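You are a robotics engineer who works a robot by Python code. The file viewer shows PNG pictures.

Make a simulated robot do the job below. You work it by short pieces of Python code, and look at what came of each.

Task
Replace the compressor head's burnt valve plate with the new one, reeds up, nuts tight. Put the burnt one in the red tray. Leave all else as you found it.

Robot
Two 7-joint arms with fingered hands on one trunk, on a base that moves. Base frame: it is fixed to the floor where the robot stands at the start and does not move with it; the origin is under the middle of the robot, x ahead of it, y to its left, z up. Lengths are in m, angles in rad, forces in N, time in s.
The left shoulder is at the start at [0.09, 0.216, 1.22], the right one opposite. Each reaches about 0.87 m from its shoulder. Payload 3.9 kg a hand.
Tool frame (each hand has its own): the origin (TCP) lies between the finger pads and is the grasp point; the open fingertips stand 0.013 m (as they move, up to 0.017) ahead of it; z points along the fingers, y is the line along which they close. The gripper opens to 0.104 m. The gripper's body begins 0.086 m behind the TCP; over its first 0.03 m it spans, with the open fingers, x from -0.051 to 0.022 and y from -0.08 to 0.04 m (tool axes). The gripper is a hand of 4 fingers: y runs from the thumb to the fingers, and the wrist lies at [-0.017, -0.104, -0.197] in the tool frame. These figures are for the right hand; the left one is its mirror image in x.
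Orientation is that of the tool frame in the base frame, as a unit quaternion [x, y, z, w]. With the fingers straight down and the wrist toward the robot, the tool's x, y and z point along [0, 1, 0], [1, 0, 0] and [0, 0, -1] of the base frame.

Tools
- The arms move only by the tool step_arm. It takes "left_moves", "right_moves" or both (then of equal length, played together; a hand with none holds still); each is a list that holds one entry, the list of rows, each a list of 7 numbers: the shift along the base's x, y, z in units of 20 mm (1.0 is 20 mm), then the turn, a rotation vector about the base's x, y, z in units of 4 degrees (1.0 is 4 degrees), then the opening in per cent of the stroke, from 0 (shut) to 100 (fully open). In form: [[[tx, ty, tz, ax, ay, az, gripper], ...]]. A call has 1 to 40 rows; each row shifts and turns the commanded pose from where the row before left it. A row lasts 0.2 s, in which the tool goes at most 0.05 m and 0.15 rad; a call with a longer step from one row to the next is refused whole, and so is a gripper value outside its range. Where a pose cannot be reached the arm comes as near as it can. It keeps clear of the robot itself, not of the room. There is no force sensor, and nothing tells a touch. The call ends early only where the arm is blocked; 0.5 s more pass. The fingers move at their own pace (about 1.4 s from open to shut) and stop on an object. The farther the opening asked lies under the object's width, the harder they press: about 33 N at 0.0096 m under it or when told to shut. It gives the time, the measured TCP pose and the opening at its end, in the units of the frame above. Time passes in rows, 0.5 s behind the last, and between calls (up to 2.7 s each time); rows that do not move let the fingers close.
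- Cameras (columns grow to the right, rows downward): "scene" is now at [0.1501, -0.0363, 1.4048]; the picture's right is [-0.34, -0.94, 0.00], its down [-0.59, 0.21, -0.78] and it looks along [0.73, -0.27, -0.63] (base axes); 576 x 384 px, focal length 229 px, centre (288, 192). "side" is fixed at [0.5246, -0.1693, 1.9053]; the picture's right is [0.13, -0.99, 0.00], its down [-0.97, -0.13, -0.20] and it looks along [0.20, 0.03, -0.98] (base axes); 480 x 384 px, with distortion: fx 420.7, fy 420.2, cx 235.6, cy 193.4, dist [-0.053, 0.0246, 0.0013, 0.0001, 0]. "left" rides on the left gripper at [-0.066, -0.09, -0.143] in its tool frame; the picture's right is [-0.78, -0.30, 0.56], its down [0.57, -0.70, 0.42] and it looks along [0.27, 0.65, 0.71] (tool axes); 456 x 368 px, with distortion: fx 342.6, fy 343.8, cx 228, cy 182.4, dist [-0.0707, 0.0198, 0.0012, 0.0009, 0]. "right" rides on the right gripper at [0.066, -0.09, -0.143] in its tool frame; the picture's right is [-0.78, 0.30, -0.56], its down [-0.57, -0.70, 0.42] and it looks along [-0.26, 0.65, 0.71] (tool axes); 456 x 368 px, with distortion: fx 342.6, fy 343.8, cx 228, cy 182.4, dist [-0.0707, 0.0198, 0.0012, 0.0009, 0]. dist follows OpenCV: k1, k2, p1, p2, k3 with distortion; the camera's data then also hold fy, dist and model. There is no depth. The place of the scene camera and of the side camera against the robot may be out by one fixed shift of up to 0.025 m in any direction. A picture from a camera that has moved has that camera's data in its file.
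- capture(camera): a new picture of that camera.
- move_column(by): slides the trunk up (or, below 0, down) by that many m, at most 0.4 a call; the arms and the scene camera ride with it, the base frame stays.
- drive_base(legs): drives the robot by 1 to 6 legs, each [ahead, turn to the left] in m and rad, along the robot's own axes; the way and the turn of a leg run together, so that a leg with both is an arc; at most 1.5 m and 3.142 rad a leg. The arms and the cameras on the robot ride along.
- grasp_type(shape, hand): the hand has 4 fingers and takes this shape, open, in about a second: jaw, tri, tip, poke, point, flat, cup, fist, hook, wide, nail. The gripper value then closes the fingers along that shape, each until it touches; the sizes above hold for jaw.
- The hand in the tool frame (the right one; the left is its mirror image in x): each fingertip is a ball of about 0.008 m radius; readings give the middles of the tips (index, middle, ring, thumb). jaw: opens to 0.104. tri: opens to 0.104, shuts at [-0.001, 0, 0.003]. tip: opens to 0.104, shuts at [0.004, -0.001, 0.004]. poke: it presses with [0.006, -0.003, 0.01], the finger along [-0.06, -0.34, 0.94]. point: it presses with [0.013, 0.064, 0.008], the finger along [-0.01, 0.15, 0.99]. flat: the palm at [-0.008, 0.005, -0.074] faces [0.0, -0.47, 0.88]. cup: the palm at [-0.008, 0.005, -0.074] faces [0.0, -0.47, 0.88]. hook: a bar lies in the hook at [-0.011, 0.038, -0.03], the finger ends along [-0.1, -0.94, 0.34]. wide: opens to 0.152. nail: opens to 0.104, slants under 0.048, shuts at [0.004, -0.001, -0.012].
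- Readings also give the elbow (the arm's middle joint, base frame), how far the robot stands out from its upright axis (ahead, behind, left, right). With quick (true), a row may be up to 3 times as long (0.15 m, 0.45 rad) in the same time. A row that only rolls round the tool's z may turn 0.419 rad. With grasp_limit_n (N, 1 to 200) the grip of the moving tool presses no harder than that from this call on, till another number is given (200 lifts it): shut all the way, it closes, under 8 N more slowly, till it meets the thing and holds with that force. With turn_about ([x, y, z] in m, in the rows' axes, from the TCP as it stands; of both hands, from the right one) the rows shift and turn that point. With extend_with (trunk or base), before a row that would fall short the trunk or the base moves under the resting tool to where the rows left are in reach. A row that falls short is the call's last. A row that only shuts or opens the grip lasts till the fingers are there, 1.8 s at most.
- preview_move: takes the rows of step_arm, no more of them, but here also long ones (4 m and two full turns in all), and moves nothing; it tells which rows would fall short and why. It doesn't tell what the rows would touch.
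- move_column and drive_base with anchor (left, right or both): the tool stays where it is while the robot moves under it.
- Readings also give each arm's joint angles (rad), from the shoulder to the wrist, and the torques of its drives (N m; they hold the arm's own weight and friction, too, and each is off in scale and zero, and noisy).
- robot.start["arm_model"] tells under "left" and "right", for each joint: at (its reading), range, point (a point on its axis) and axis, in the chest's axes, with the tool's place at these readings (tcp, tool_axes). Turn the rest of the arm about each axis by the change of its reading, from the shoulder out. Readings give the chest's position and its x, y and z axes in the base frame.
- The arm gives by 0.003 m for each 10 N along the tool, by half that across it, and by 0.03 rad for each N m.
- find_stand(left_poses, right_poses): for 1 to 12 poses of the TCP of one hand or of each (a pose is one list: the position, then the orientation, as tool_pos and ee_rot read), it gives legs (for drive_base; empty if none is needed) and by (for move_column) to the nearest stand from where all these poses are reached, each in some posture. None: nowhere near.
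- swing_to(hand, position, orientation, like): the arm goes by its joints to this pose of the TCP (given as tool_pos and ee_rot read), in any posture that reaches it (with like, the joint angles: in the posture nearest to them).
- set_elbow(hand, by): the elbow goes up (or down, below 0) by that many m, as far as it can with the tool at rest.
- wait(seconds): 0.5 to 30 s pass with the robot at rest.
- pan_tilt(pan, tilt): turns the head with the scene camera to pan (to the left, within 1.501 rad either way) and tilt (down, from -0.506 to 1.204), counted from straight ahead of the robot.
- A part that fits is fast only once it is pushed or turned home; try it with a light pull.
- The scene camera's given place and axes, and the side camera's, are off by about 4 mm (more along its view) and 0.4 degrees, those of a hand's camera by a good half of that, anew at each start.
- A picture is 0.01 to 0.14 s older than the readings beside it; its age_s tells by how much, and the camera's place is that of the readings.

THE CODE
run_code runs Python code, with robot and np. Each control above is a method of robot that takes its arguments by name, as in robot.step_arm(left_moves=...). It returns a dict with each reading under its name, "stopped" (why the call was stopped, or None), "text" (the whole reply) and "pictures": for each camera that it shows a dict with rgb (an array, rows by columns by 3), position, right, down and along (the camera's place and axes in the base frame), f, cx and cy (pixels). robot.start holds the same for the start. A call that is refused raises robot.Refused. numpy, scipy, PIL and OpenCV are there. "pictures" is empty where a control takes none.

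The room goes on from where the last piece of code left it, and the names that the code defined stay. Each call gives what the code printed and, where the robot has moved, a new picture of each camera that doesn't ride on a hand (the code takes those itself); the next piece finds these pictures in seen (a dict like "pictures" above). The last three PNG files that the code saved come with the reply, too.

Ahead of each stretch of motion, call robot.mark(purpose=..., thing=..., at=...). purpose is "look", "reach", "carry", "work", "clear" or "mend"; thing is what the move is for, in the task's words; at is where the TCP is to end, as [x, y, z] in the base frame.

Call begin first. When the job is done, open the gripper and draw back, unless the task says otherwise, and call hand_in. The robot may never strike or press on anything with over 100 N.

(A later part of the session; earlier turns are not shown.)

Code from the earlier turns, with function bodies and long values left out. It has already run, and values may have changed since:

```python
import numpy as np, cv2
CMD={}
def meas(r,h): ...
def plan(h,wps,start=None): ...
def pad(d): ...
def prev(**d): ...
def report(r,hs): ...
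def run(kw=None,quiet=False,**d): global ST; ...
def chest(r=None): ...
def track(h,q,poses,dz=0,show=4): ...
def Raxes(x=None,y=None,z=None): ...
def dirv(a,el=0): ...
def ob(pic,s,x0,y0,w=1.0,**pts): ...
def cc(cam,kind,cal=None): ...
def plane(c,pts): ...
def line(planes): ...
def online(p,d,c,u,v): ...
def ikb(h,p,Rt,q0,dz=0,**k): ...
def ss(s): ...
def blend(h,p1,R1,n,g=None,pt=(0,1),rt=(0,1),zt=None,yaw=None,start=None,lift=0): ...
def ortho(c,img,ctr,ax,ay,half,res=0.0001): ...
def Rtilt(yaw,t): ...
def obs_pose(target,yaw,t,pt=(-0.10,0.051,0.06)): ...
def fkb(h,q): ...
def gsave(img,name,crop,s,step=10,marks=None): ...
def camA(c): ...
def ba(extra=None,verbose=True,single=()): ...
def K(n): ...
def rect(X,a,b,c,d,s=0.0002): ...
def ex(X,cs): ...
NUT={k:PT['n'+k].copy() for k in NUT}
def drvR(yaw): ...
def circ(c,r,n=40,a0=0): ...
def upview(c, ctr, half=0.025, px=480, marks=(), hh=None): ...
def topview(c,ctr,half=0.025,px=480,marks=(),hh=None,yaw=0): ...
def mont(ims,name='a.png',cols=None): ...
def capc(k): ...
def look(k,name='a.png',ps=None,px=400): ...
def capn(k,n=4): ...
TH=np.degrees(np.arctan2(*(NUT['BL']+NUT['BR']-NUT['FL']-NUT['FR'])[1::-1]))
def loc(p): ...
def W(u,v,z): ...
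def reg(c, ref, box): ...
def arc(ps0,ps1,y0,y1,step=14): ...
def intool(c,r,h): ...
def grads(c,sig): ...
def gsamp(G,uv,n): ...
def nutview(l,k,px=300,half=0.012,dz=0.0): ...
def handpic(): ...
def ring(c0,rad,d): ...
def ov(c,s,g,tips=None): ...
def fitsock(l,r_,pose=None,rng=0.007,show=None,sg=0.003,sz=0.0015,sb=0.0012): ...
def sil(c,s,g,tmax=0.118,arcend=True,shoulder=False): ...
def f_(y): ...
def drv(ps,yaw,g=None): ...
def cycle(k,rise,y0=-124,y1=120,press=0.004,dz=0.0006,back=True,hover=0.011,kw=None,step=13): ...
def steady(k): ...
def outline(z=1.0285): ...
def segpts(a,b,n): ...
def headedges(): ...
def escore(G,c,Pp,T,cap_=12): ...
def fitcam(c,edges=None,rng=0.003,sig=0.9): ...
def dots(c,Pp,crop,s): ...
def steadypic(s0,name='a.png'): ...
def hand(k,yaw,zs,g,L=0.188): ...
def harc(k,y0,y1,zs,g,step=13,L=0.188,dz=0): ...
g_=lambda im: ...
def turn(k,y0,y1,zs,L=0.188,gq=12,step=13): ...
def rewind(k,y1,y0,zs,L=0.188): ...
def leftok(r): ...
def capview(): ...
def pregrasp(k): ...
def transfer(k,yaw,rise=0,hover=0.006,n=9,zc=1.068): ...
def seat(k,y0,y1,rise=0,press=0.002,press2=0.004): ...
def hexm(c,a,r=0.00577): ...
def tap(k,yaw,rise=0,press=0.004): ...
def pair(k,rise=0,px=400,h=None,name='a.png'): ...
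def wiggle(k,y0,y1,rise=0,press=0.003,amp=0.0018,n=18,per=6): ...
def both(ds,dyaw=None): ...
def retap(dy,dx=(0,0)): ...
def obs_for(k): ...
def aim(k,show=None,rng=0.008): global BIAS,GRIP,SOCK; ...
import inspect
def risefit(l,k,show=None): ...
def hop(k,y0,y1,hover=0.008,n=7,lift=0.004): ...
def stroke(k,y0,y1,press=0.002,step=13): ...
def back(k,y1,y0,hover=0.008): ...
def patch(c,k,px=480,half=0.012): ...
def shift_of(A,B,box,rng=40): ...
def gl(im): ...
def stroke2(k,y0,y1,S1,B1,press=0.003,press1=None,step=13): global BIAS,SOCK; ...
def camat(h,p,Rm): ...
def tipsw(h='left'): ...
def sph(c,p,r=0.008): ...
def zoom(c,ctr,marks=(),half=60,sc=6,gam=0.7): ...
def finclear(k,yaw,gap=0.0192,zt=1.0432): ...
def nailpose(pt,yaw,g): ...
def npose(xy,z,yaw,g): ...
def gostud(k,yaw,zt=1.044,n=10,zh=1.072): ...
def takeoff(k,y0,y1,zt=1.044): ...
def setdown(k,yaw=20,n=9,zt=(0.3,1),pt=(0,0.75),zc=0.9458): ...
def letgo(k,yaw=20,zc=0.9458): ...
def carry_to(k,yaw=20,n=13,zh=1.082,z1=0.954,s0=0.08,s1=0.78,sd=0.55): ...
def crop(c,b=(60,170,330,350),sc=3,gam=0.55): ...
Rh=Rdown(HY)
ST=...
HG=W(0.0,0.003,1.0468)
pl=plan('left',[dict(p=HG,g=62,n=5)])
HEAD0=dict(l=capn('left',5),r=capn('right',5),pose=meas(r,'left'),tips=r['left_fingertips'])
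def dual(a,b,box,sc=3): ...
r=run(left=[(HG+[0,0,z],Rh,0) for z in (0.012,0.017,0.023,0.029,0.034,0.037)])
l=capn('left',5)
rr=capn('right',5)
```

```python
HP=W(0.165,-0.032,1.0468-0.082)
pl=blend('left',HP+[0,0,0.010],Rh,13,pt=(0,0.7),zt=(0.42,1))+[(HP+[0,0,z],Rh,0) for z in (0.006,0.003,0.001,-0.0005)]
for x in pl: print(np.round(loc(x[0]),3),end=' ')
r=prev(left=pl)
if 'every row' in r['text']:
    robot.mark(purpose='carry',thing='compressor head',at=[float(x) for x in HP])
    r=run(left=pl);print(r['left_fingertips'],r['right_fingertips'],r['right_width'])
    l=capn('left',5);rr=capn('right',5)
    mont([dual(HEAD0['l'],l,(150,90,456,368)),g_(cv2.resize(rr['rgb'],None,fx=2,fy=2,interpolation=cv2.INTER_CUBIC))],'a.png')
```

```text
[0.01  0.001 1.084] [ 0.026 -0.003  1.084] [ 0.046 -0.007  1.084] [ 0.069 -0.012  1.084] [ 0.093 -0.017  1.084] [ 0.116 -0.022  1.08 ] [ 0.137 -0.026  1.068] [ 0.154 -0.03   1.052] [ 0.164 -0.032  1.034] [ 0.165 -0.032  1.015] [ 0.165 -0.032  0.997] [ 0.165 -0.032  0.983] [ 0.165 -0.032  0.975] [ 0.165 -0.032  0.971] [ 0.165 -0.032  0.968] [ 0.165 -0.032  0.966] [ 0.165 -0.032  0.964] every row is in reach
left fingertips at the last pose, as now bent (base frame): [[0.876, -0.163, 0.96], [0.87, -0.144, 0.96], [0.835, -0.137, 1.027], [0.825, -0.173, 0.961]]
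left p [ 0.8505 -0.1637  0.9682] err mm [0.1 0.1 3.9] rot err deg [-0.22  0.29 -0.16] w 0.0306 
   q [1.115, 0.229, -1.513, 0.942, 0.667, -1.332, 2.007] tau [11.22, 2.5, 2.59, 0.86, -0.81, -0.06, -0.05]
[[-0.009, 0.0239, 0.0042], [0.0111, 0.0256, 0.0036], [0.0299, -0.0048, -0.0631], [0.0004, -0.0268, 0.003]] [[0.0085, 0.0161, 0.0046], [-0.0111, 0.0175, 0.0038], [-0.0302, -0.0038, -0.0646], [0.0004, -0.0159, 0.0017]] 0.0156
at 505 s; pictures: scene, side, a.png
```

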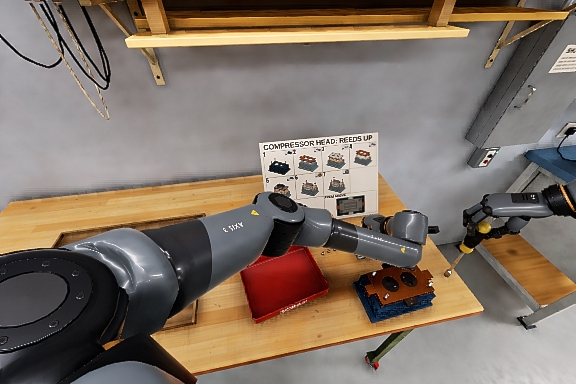

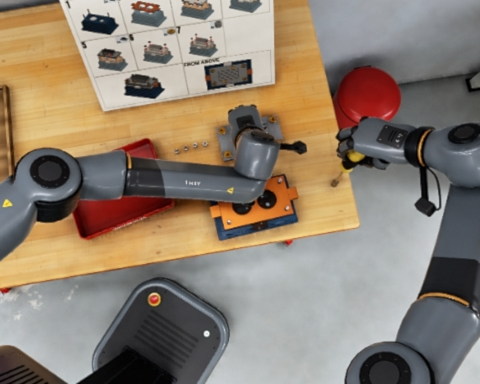

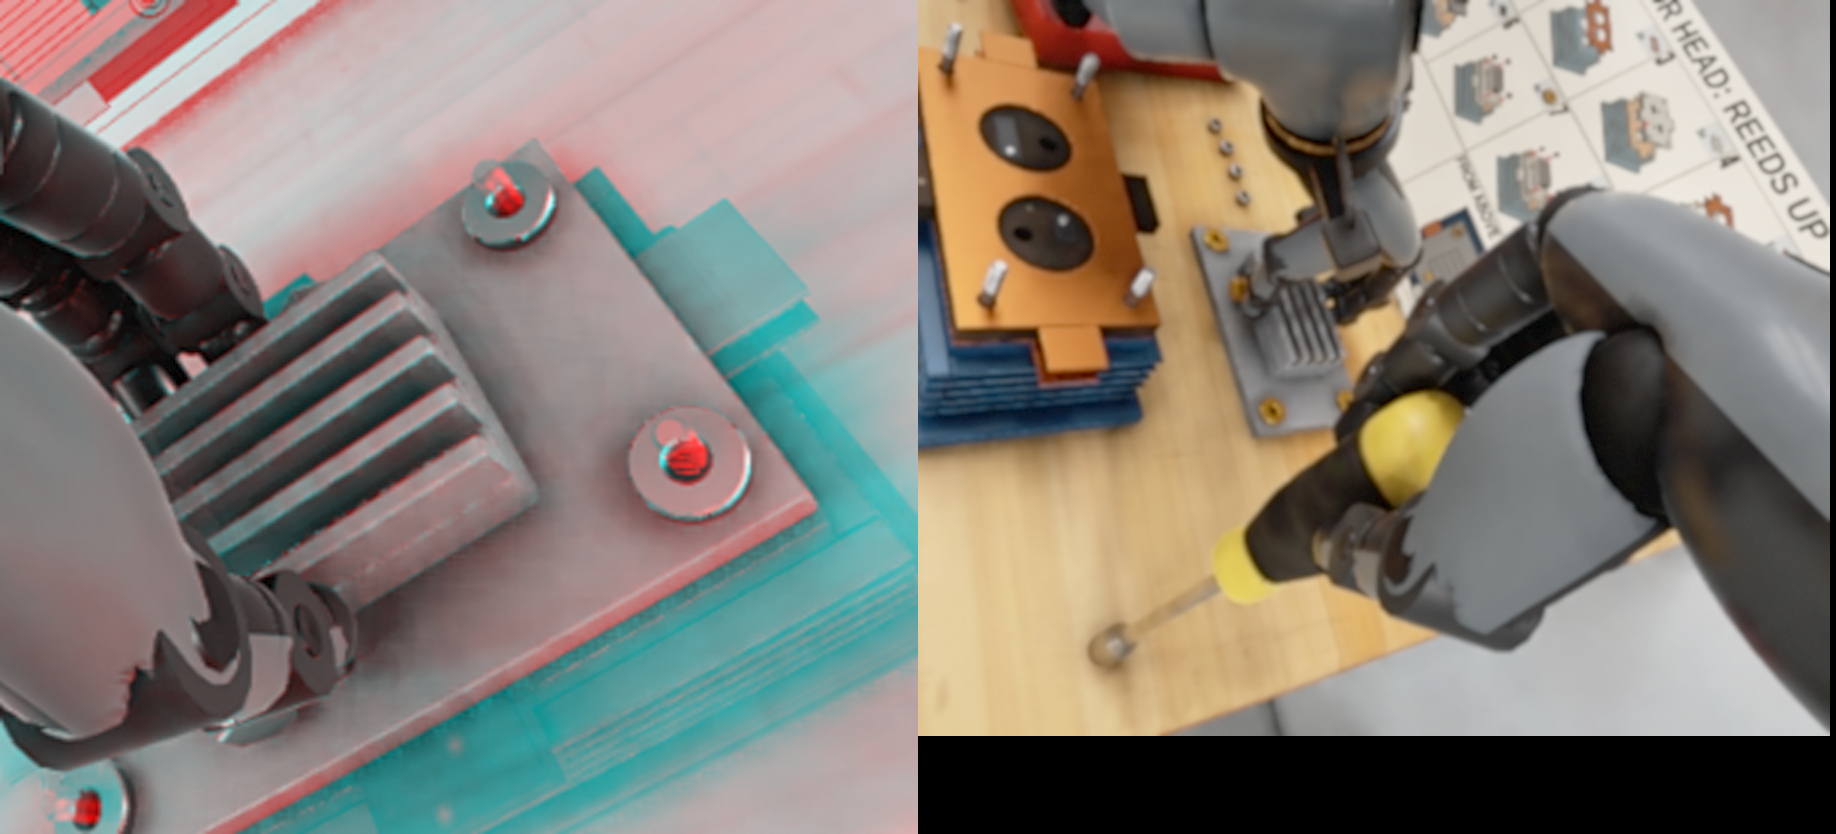

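```python
HEAD2=dict(l=l,r=rr,pose=meas(ST,'left'),cmd=HP+[0,0,0.002])
robot.mark(purpose='clear',thing='compressor head',at=[float(x) for x in HP+[0,0,0.04]])
r=run(left=[(HP+[0,0,0.002],Rh,0),(HP+[0,0,0.002],Rh,62)]+[(HP+[0,0,z],Rh,62) for z in (0.010,0.026)],quiet=True)
l=capn('left',4);HEAD3=dict(l=l,pose=meas(ST,'left'))
rr=capn('right',6);s=capn('scene',6);sd=capn('side',6)
GZ=1.0195
mk=[circ(np.r_[NUT[k_][:2],GZ],0.003) for k_ in NUT]+[np.array([W(u,v,GZ) for u,v in ((-.042,-.074),(.042,-.074),(.042,.074),(-.042,.074),(-.042,-.074))])]
mont([topview(c,W(0,0,GZ),half=0.11,px=660,hh=0.07,marks=mk,yaw=TH) for c in (rr,s,sd)]+[cv2.resize(l['rgb'],None,fx=1.2,fy=1.14)],'a.png',2)
```

```text
at 508 s; pictures: scene, side, a.png
```

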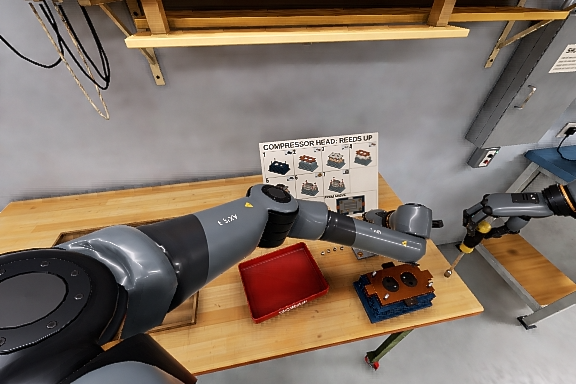

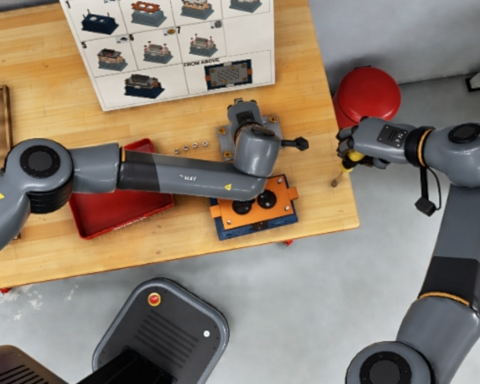

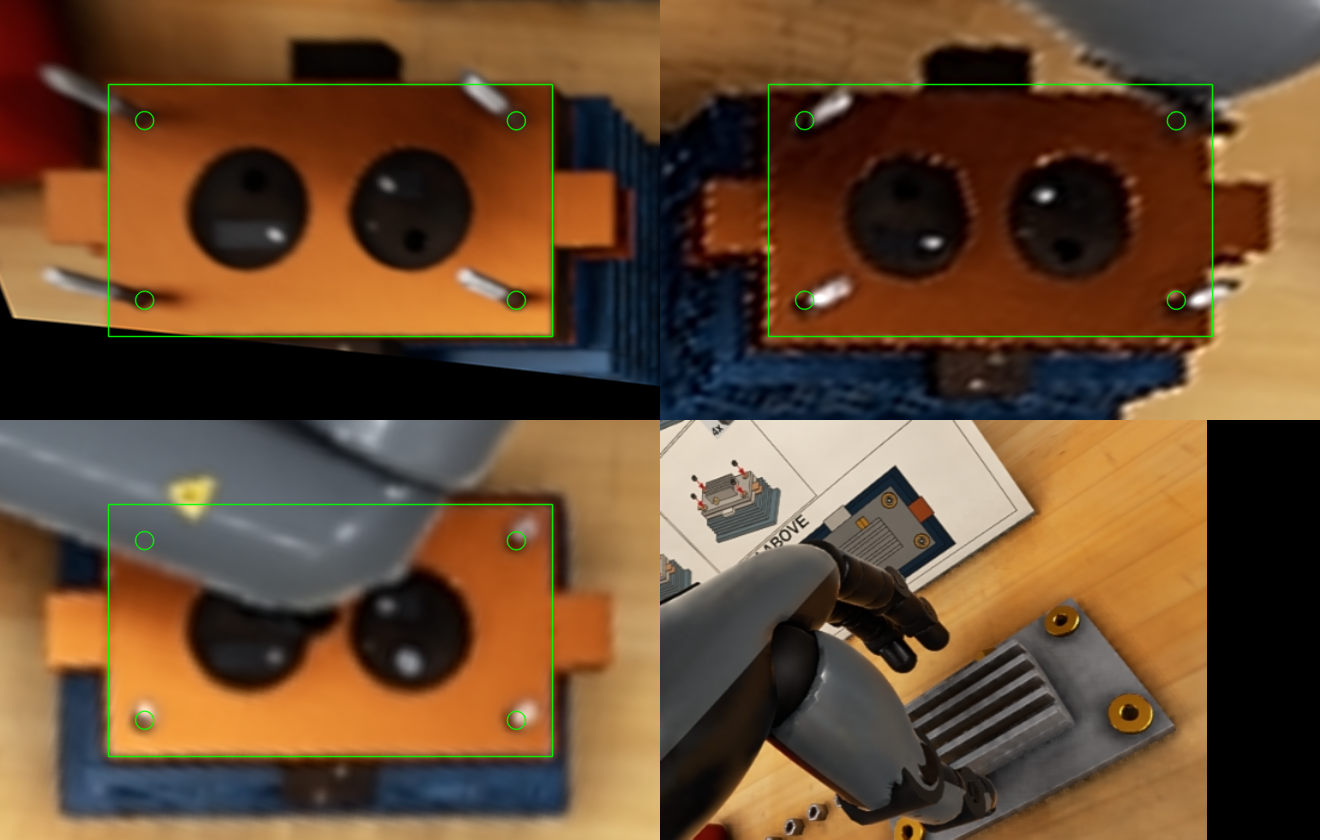

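```python
GY=-60.5
pg,Rg,_=npose(W(0,0,0),1.078,GY,24)
pl=blend('left',pg,Rg,14,g=62,pt=(0.2,1),zt=(0,0.55),rt=(0.08,1))
for x in pl: print(np.round(loc(x[0]),3),end=' ')
r=prev(left=pl)
if 'every row' in r['text']:
    robot.mark(purpose='reach',thing='upper gasket',at=[float(x) for x in npose(W(0,0,0),1.026,GY,24)[0]])
    r=run(left=pl)
    r=robot.grasp_type(shape='nail',hand='left');ST=r;CMD['left'][2]=100
    l=capn('left',5);rr=capn('right',5)
    mk=[circ(W(0,s_*0.027,GZ),0.0203) for s_ in (1,-1)]+[circ(np.r_[NUT[k_][:2],GZ],0.003) for k_ in NUT]+[np.array([W(u,v,GZ) for u,v in ((-.042,-.074),(.042,-.074),(.042,.074),(-.042,.074),(-.042,-.074))])]
    mont([zoom(l,W(0,-0.02,GZ),mk,half=150,sc=3),topview(l,W(0,0,GZ),half=0.11,px=880,hh=0.07,marks=mk,yaw=TH)],'a.png')
    print(r['right_fingertips'],r['right_width'])
```

```text
[ 0.165 -0.032  0.996] [ 0.165 -0.032  1.005] [ 0.164 -0.032  1.017] [ 0.156 -0.03   1.029] [ 0.143 -0.028  1.042] [ 0.128 -0.025  1.053] [ 0.111 -0.022  1.061] [ 0.092 -0.018  1.064] [ 0.073 -0.014  1.064] [ 0.054 -0.011  1.064] [ 0.037 -0.008  1.064] [ 0.023 -0.005  1.064] [ 0.011 -0.003  1.064] [ 0.004 -0.001  1.064] every row is in reach
left fingertips at the last pose, as now bent (base frame): [[0.7, -0.232, 1.06], [0.718, -0.221, 1.06], [0.711, -0.171, 1.118], [0.668, -0.156, 1.061]]
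left p [ 0.6884 -0.192   1.0644] err mm [-0.2  0.5 -0. ] rot err deg [ 0.14 -0.08  0.16] w 0.0657 
   q [1.216, 0.752, -1.595, 1.895, 0.611, -0.846, 1.169] tau [10.53, 4.33, 5.57, 2.39, -0.81, 0.34, -0.04]
[[0.0085, 0.0161, 0.0046], [-0.0117, 0.0185, 0.0054], [-0.0302, -0.0038, -0.0646], [-0.0012, -0.0156, 0.0021]] 0.0149
at 512 s; pictures: scene, side, a.png
```

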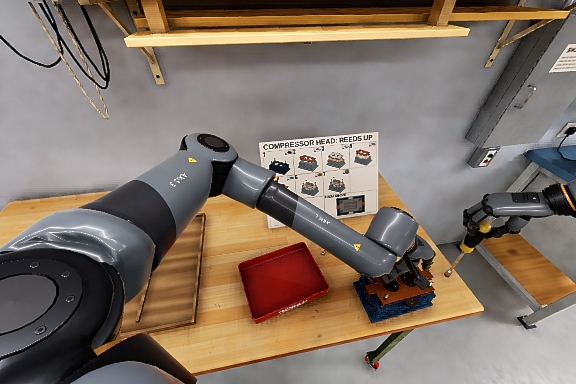

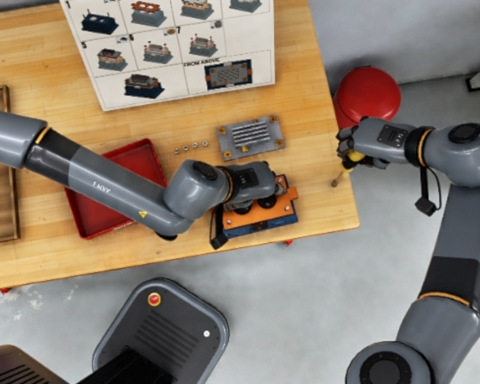

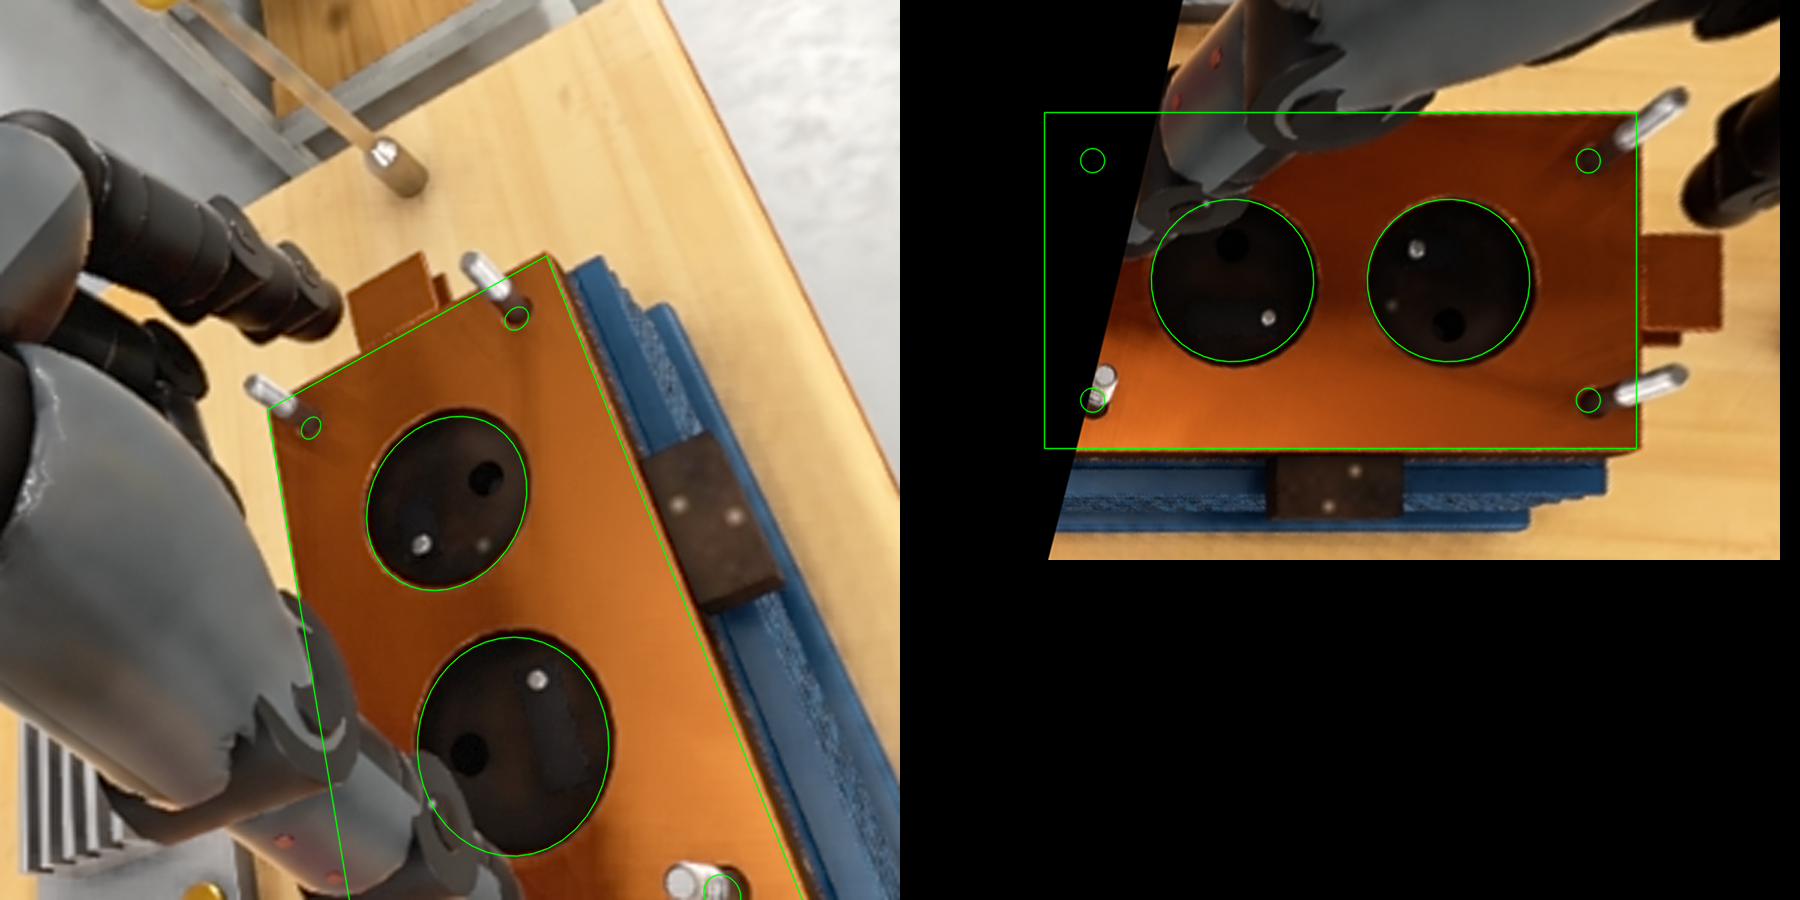

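```python
GC=W(-0.0003,-0.0003,0)
pl=[npose(GC,z,GY,24) for z in (1.075,1.070,1.064,1.057,1.049,1.041,1.034,1.029,1.0265,1.025)]
r=run(dict(grasp_limit_n=5),left=pl);print(r['left_fingertips'])
l=capn('left',5);rr=capn('right',5)
mont([zoom(l,W(0,0,GZ),half=70,sc=6),zoom(rr,W(0,0,GZ),half=52,sc=8)],'a.png')
```

```text
left p [ 0.6877 -0.1915  1.0134] err mm [-0.8  1.4  2. ] rot err deg [ 0.17 -0.19  0.05] w 0.0255 
   q [1.131, 0.684, -1.635, 1.782, 0.497, -0.782, 1.201] tau [9.58, 3.8, 4.45, 2.65, -0.6, 0.25, -0.05]
[[-0.0092, 0.019, -0.0119], [0.0113, -0.0046, -0.045], [0.0299, -0.0071, -0.0536], [-0.0009, -0.0214, -0.0143]]
at 514 s; pictures: scene, side, a.png
```

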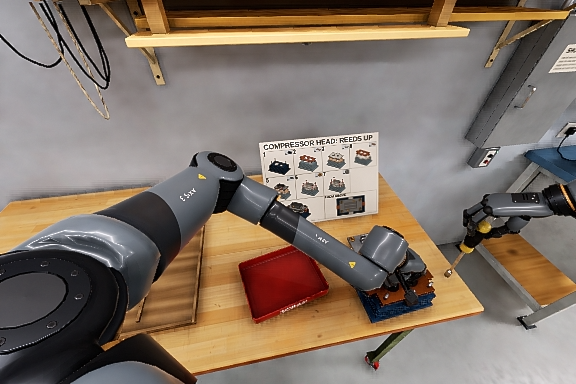

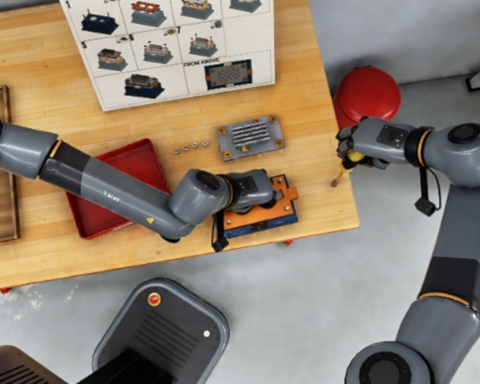

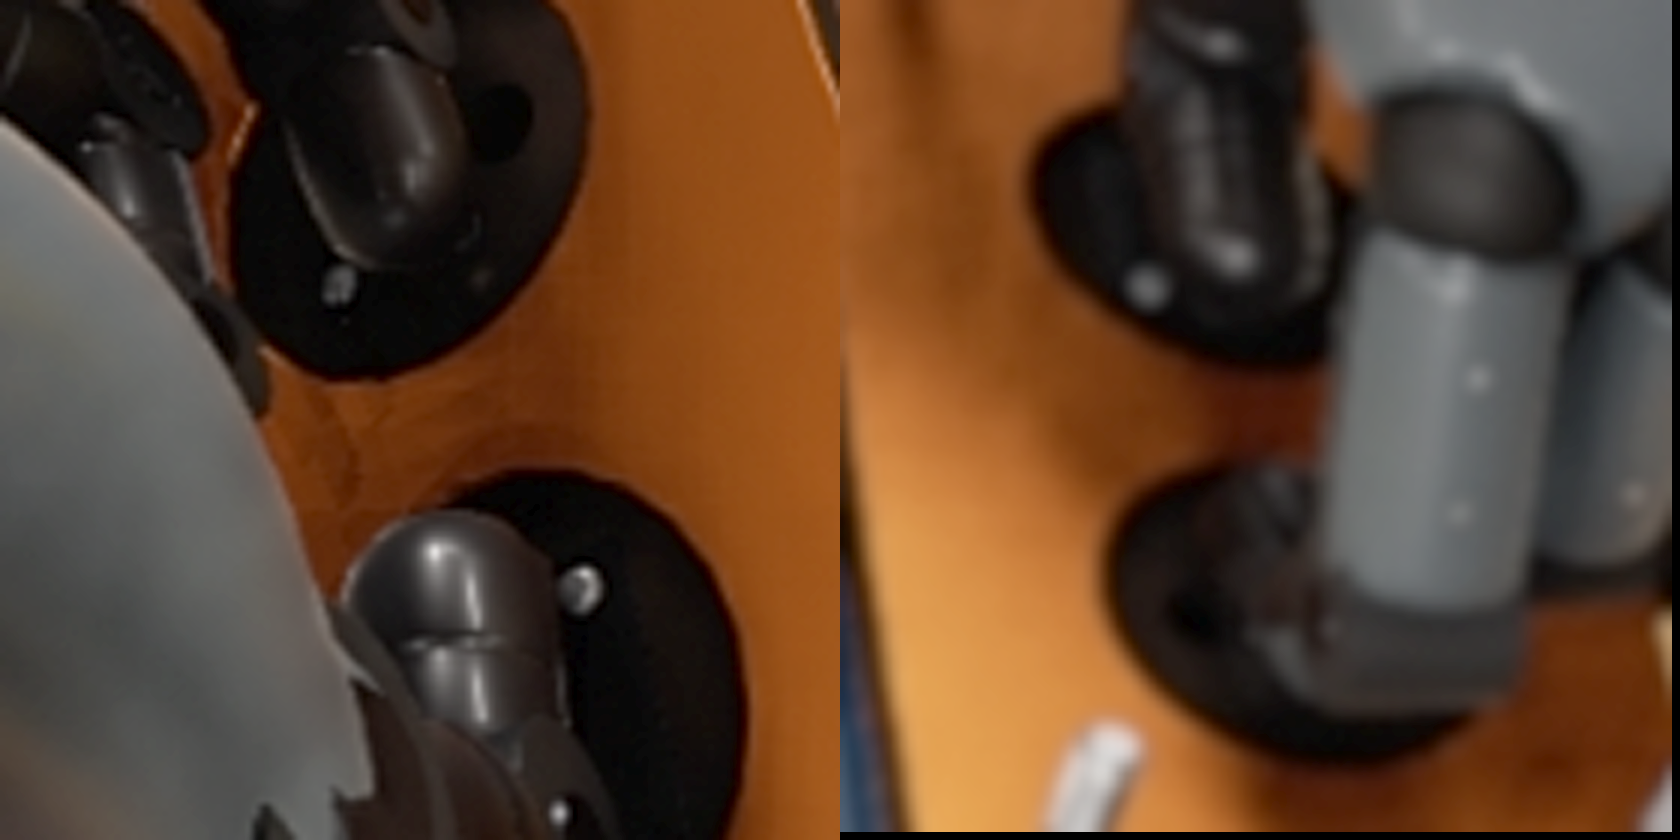

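```python
GAS0=dict(l=l,r=rr,pose=meas(ST,'left'))
r=run(left=[npose(GC,1.025,GY,0)]);print(r['left_fingertips'])
l1=capn('left',4);GAS0['l1']=l1;GAS0['pose1']=meas(r,'left')
robot.mark(purpose='carry',thing='upper gasket',at=[float(x) for x in npose(GC,1.065,GY,0)[0]])
r=run(left=[npose(GC,z,GY,0) for z in (1.028,1.031,1.035)]);print(r['left_fingertips'])
l=capn('left',4);rr=capn('right',4)
mont([zoom(l1,W(0,0,GZ),half=70,sc=4),dual(l1,l,(150,90,456,368),2),zoom(rr,W(0,-0.02,GZ),half=93,sc=3)],'a.png')
```

```text
left p [ 0.6874 -0.1918  1.0139] err mm [-1.1  1.1  2.5] rot err deg [ 0.09 -0.33  0.05] w 0.0153 
   q [1.131, 0.686, -1.634, 1.782, 0.497, -0.782, 1.201] tau [9.72, 3.57, 4.07, 2.23, -0.48, 0.14, -0.09]
[[-0.0078, 0.0117, -0.0119], [0.0113, -0.0046, -0.045], [0.0299, -0.0071, -0.0536], [-0.0017, -0.0164, -0.0125]]
left p [ 0.6885 -0.1931  1.0209] err mm [ 0.  -0.2 -0.5] rot err deg [ 0.06 -0.22  0.16] w 0.0009 
   q [1.143, 0.696, -1.628, 1.801, 0.517, -0.794, 1.194] tau [10.8, 3.23, 5.31, 2.33, -0.78, 0.27, -0.03]
[[-0.0079, 0.004, -0.0128], [0.0111, -0.0035, -0.0495], [0.0298, -0.0077, -0.0577], [-0.0007, -0.0106, -0.0142]]
at 516 s; pictures: scene, side, a.png
```

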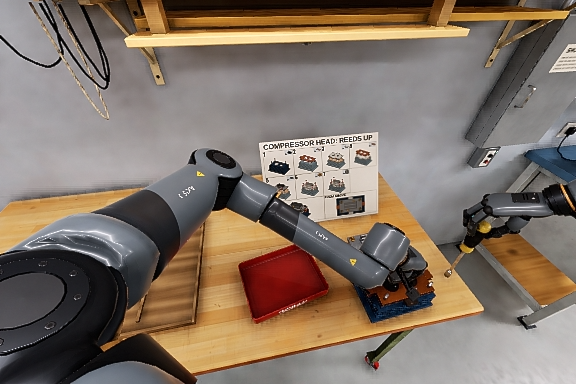

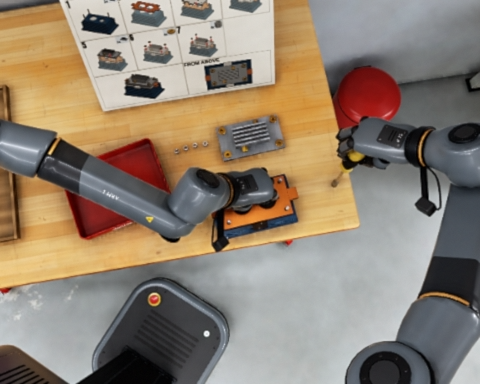

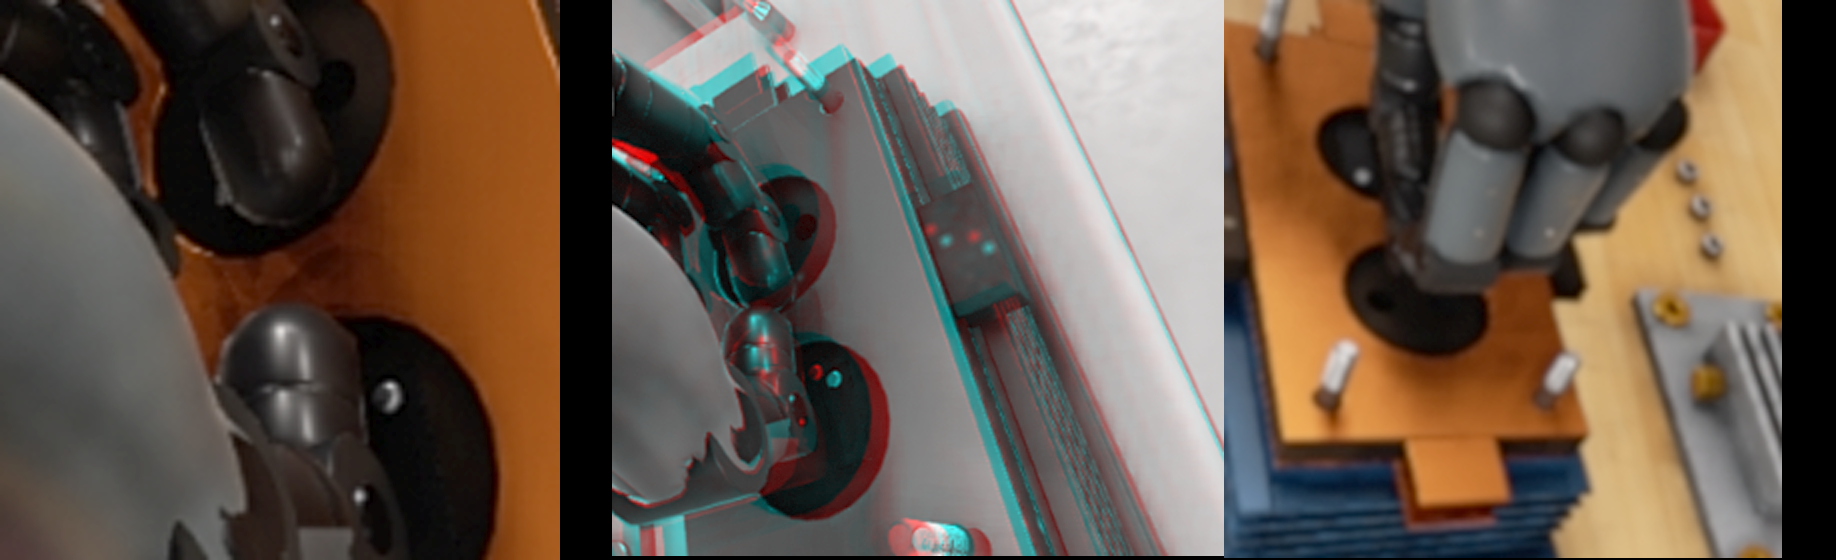

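```python
robot.mark(purpose='mend',thing='upper gasket',at=[float(x) for x in npose(GC,1.026,GY,0)[0]])
r=run(dict(grasp_limit_n=12),left=[npose(GC,1.035,GY,20)]+[npose(GC,z,GY,20) for z in (1.031,1.028,1.0262)]);print(r['left_fingertips'])
r=run(left=[npose(GC,1.0262,GY,0)]);print(r['left_fingertips'])
l1=capn('left',4);rr=capn('right',4)
mont([zoom(l1,W(0,0,GZ),half=50,sc=8,gam=0.5),zoom(rr,W(0,0,GZ),half=50,sc=8,gam=0.5)],'a.png')
```

```text
left p [ 0.6879 -0.1908  1.0136] err mm [-0.6  2.1  1. ] rot err deg [ 0.03 -0.11  0.05] w 0.0204 
   q [1.127, 0.686, -1.63, 1.784, 0.499, -0.785, 1.197] tau [9.12, 3.19, 4.14, 2.36, -0.58, 0.24, -0.02]
[[-0.0094, 0.0174, -0.0116], [0.0113, -0.0041, -0.0466], [0.0302, -0.0073, -0.0536], [-0.0009, -0.0195, -0.0122]]
left p [ 0.6875 -0.1909  1.0131] err mm [-1.   2.   0.5] rot err deg [ 0.03 -0.11  0.05] w 0.0106 
   q [1.127, 0.686, -1.63, 1.784, 0.497, -0.785, 1.197] tau [9.81, 3.52, 4.12, 2.62, -0.45, 0.09, -0.08]
[[-0.0078, 0.01, -0.0119], [0.0113, -0.0041, -0.0466], [0.0302, -0.0073, -0.0536], [-0.0007, -0.0136, -0.0143]]
at 518 s; pictures: scene, side, a.png
```

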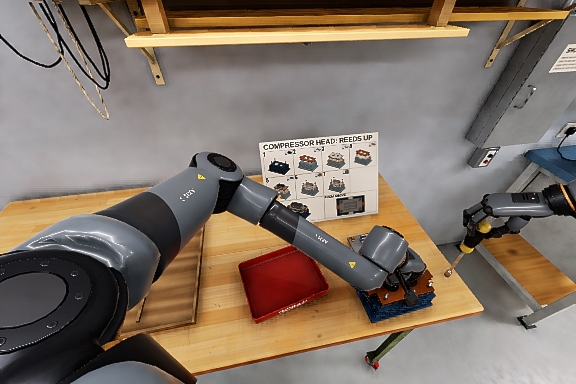

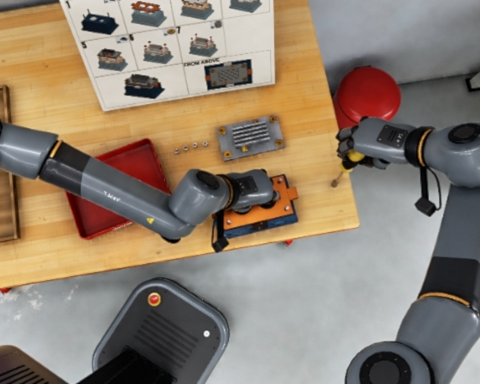

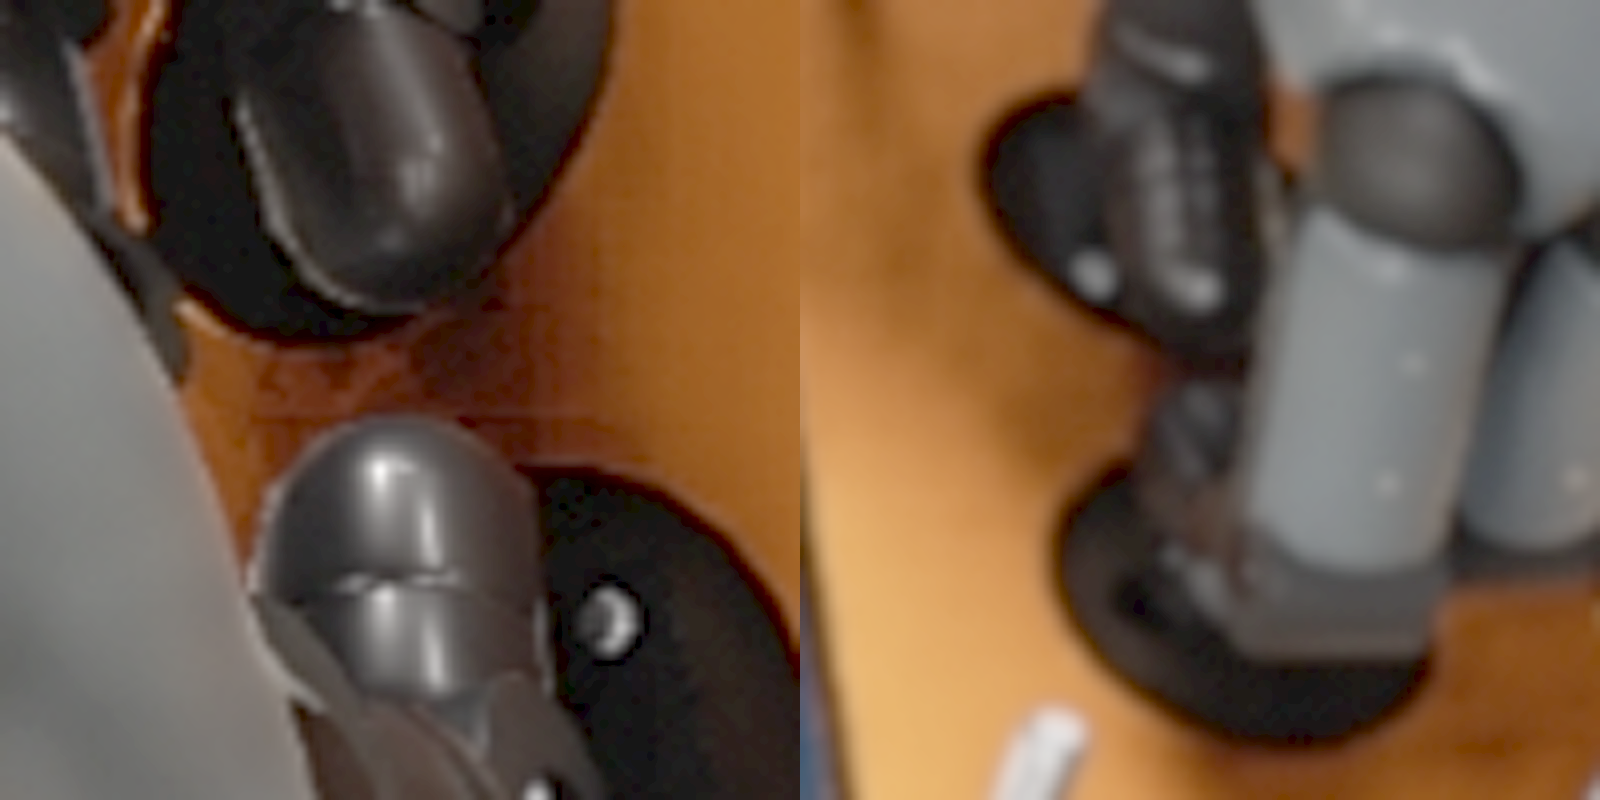

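```python
GAS0['l1']=l1;GAS0['pose1']=meas(ST,'left');GAS0['r1']=rr
robot.mark(purpose='carry',thing='upper gasket',at=[float(x) for x in npose(GC,1.065,GY,0)[0]])
r=run(left=[npose(GC,z,GY,0) for z in (1.0275,1.030,1.0335)]);print(r['left_fingertips'])
l=capn('left',4);rr=capn('right',4)
mont([zoom(l,W(0,0,GZ),half=70,sc=4),dual(l1,l,(150,90,456,368),2),zoom(rr,W(0,-0.02,GZ),half=93,sc=3)],'a.png')
```

```text
left p [ 0.6879 -0.1932  1.0184] err mm [-0.6 -0.3 -1.5] rot err deg [0.   0.   0.27] w 0.0053 
   q [1.136, 0.693, -1.625, 1.796, 0.51, -0.796, 1.194] tau [11.67, 5.03, 6.22, 1.84, -1.05, 0.11, -0.13]
[[-0.0081, 0.0091, -0.0106], [0.0105, -0.0032, -0.0518], [0.03, -0.0072, -0.0609], [-0.0006, -0.0126, -0.0126]]
at 520 s; pictures: scene, side, a.png
```

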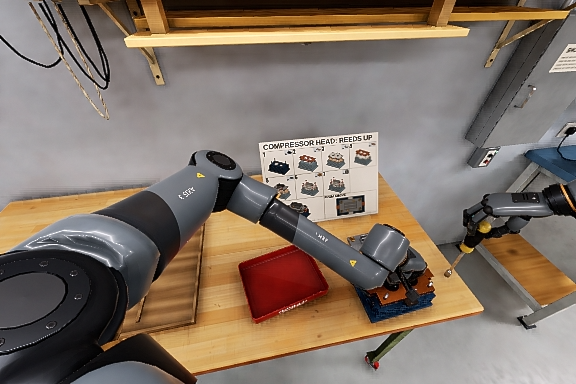

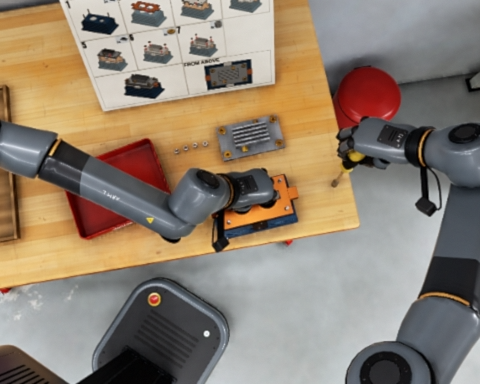

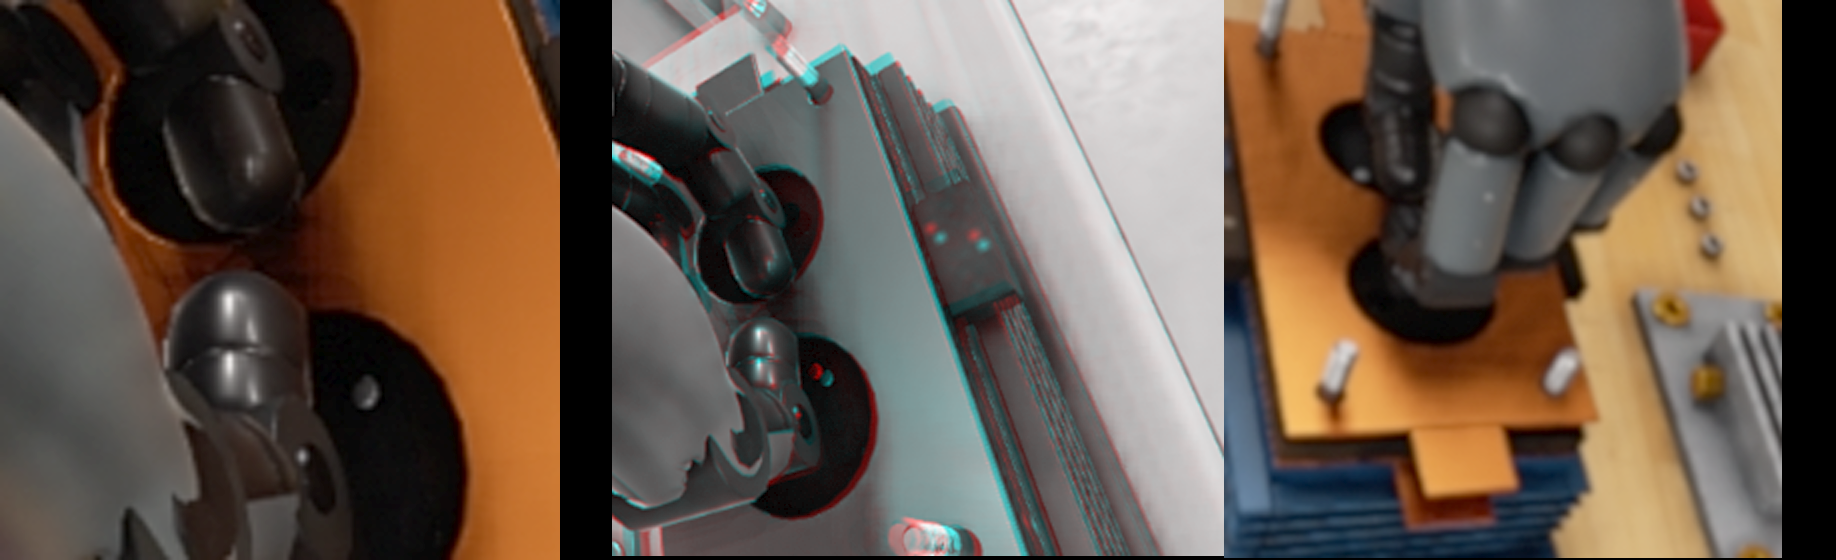

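```python
r=run(left=[npose(GC,z,GY,0) for z in (1.037,1.041,1.045)]);print(r['left_fingertips'])
l=capn('left',4);rr=capn('right',4)
mont([dual(l1,l,(150,90,456,368),3),zoom(rr,W(0,-0.02,GZ),half=103,sc=4)],'a.png')
```

```text
left p [ 0.6884 -0.1921  1.0303] err mm [-0.1  0.8 -1.1] rot err deg [-0.08 -0.14  0.27] w 0.0046 
   q [1.152, 0.709, -1.614, 1.824, 0.532, -0.812, 1.185] tau [11.47, 5.3, 6.05, 2.02, -1.05, -0.14, -0.17]
[[-0.0081, 0.0091, -0.0106], [0.0114, -0.0028, -0.0567], [0.0301, -0.0046, -0.0646], [-0.0002, -0.0132, -0.0131]]
at 521 s; pictures: scene, side, a.png
```

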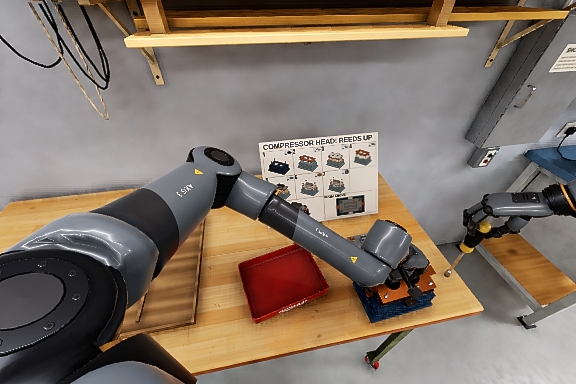

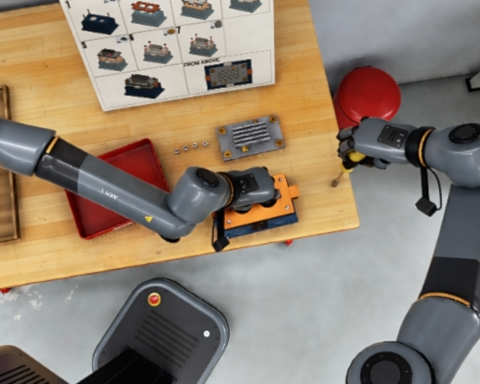

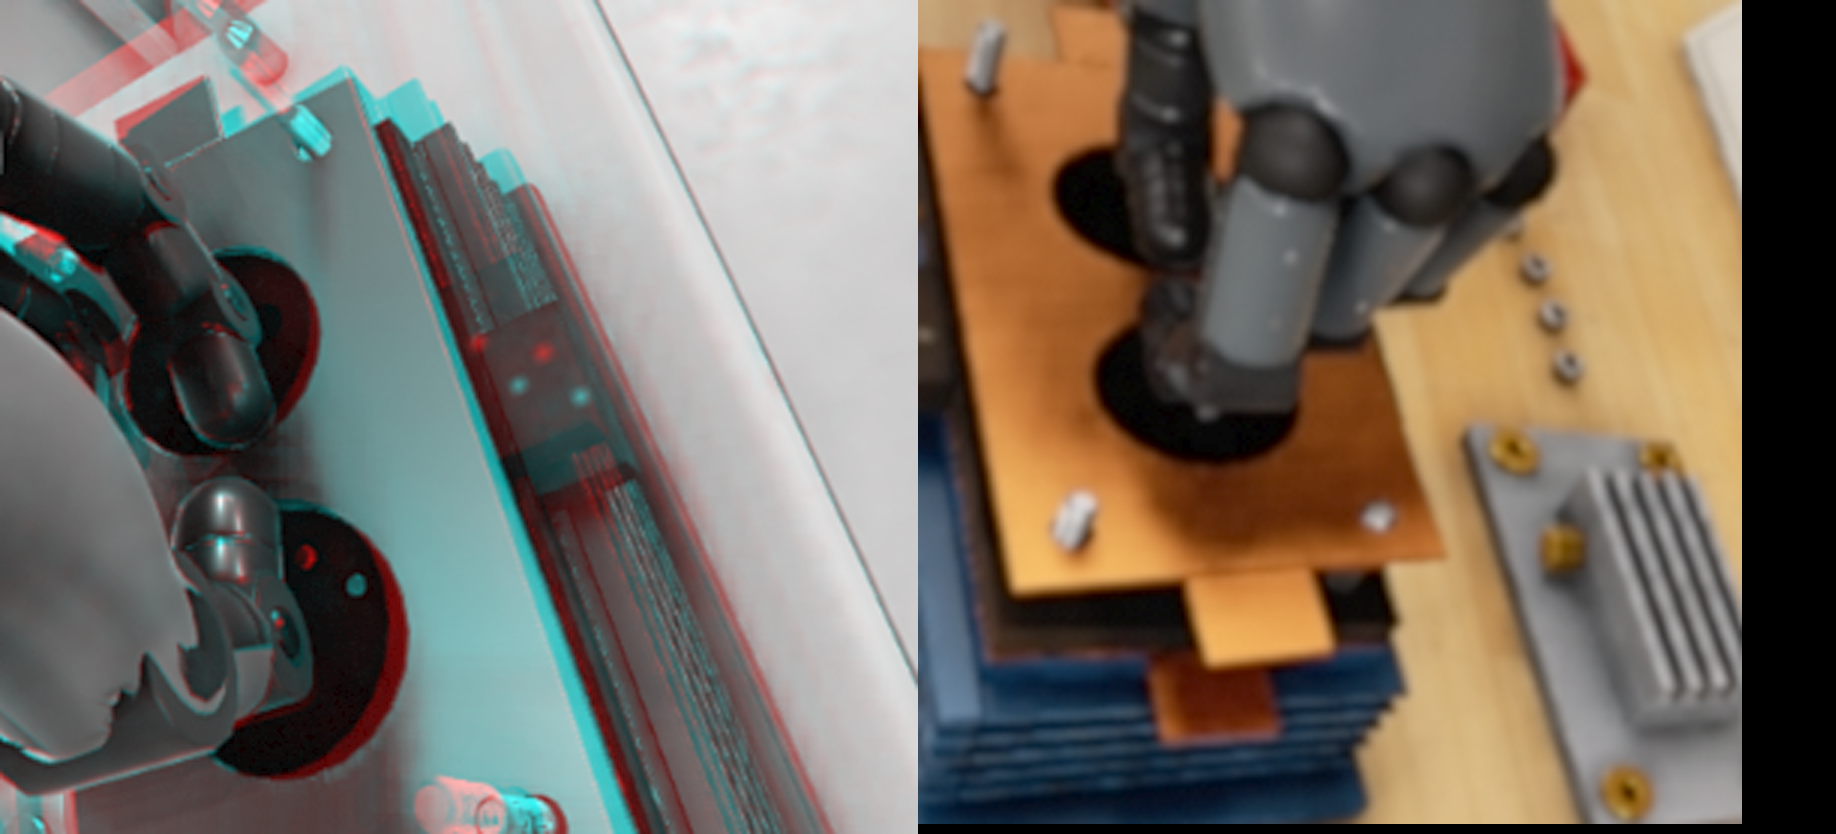

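```python
r=run(left=[npose(GC,z,GY,0) for z in (1.049,1.054,1.059,1.064,1.068)]);print(r['left_fingertips'])
l=capn('left',4);rr=capn('right',4)
mont([dual(l1,l,(150,90,456,368),3),zoom(rr,W(0,-0.02,GZ+0.03),half=103,sc=4)],'a.png')
```

```text
left p [ 0.6889 -0.1917  1.0553] err mm [0.4 1.2 0.9] rot err deg [-0.08 -0.14  0.27] w 0.0002 
   q [1.206, 0.742, -1.611, 1.878, 0.588, -0.831, 1.183] tau [10.44, 3.37, 5.38, 2.03, -0.83, 0.24, -0.03]
[[-0.0067, 0.0025, -0.0131], [0.011, -0.0042, -0.05], [0.0301, -0.0075, -0.0588], [0.0013, -0.0056, -0.0128]]
at 522 s; pictures: scene, side, a.png
```

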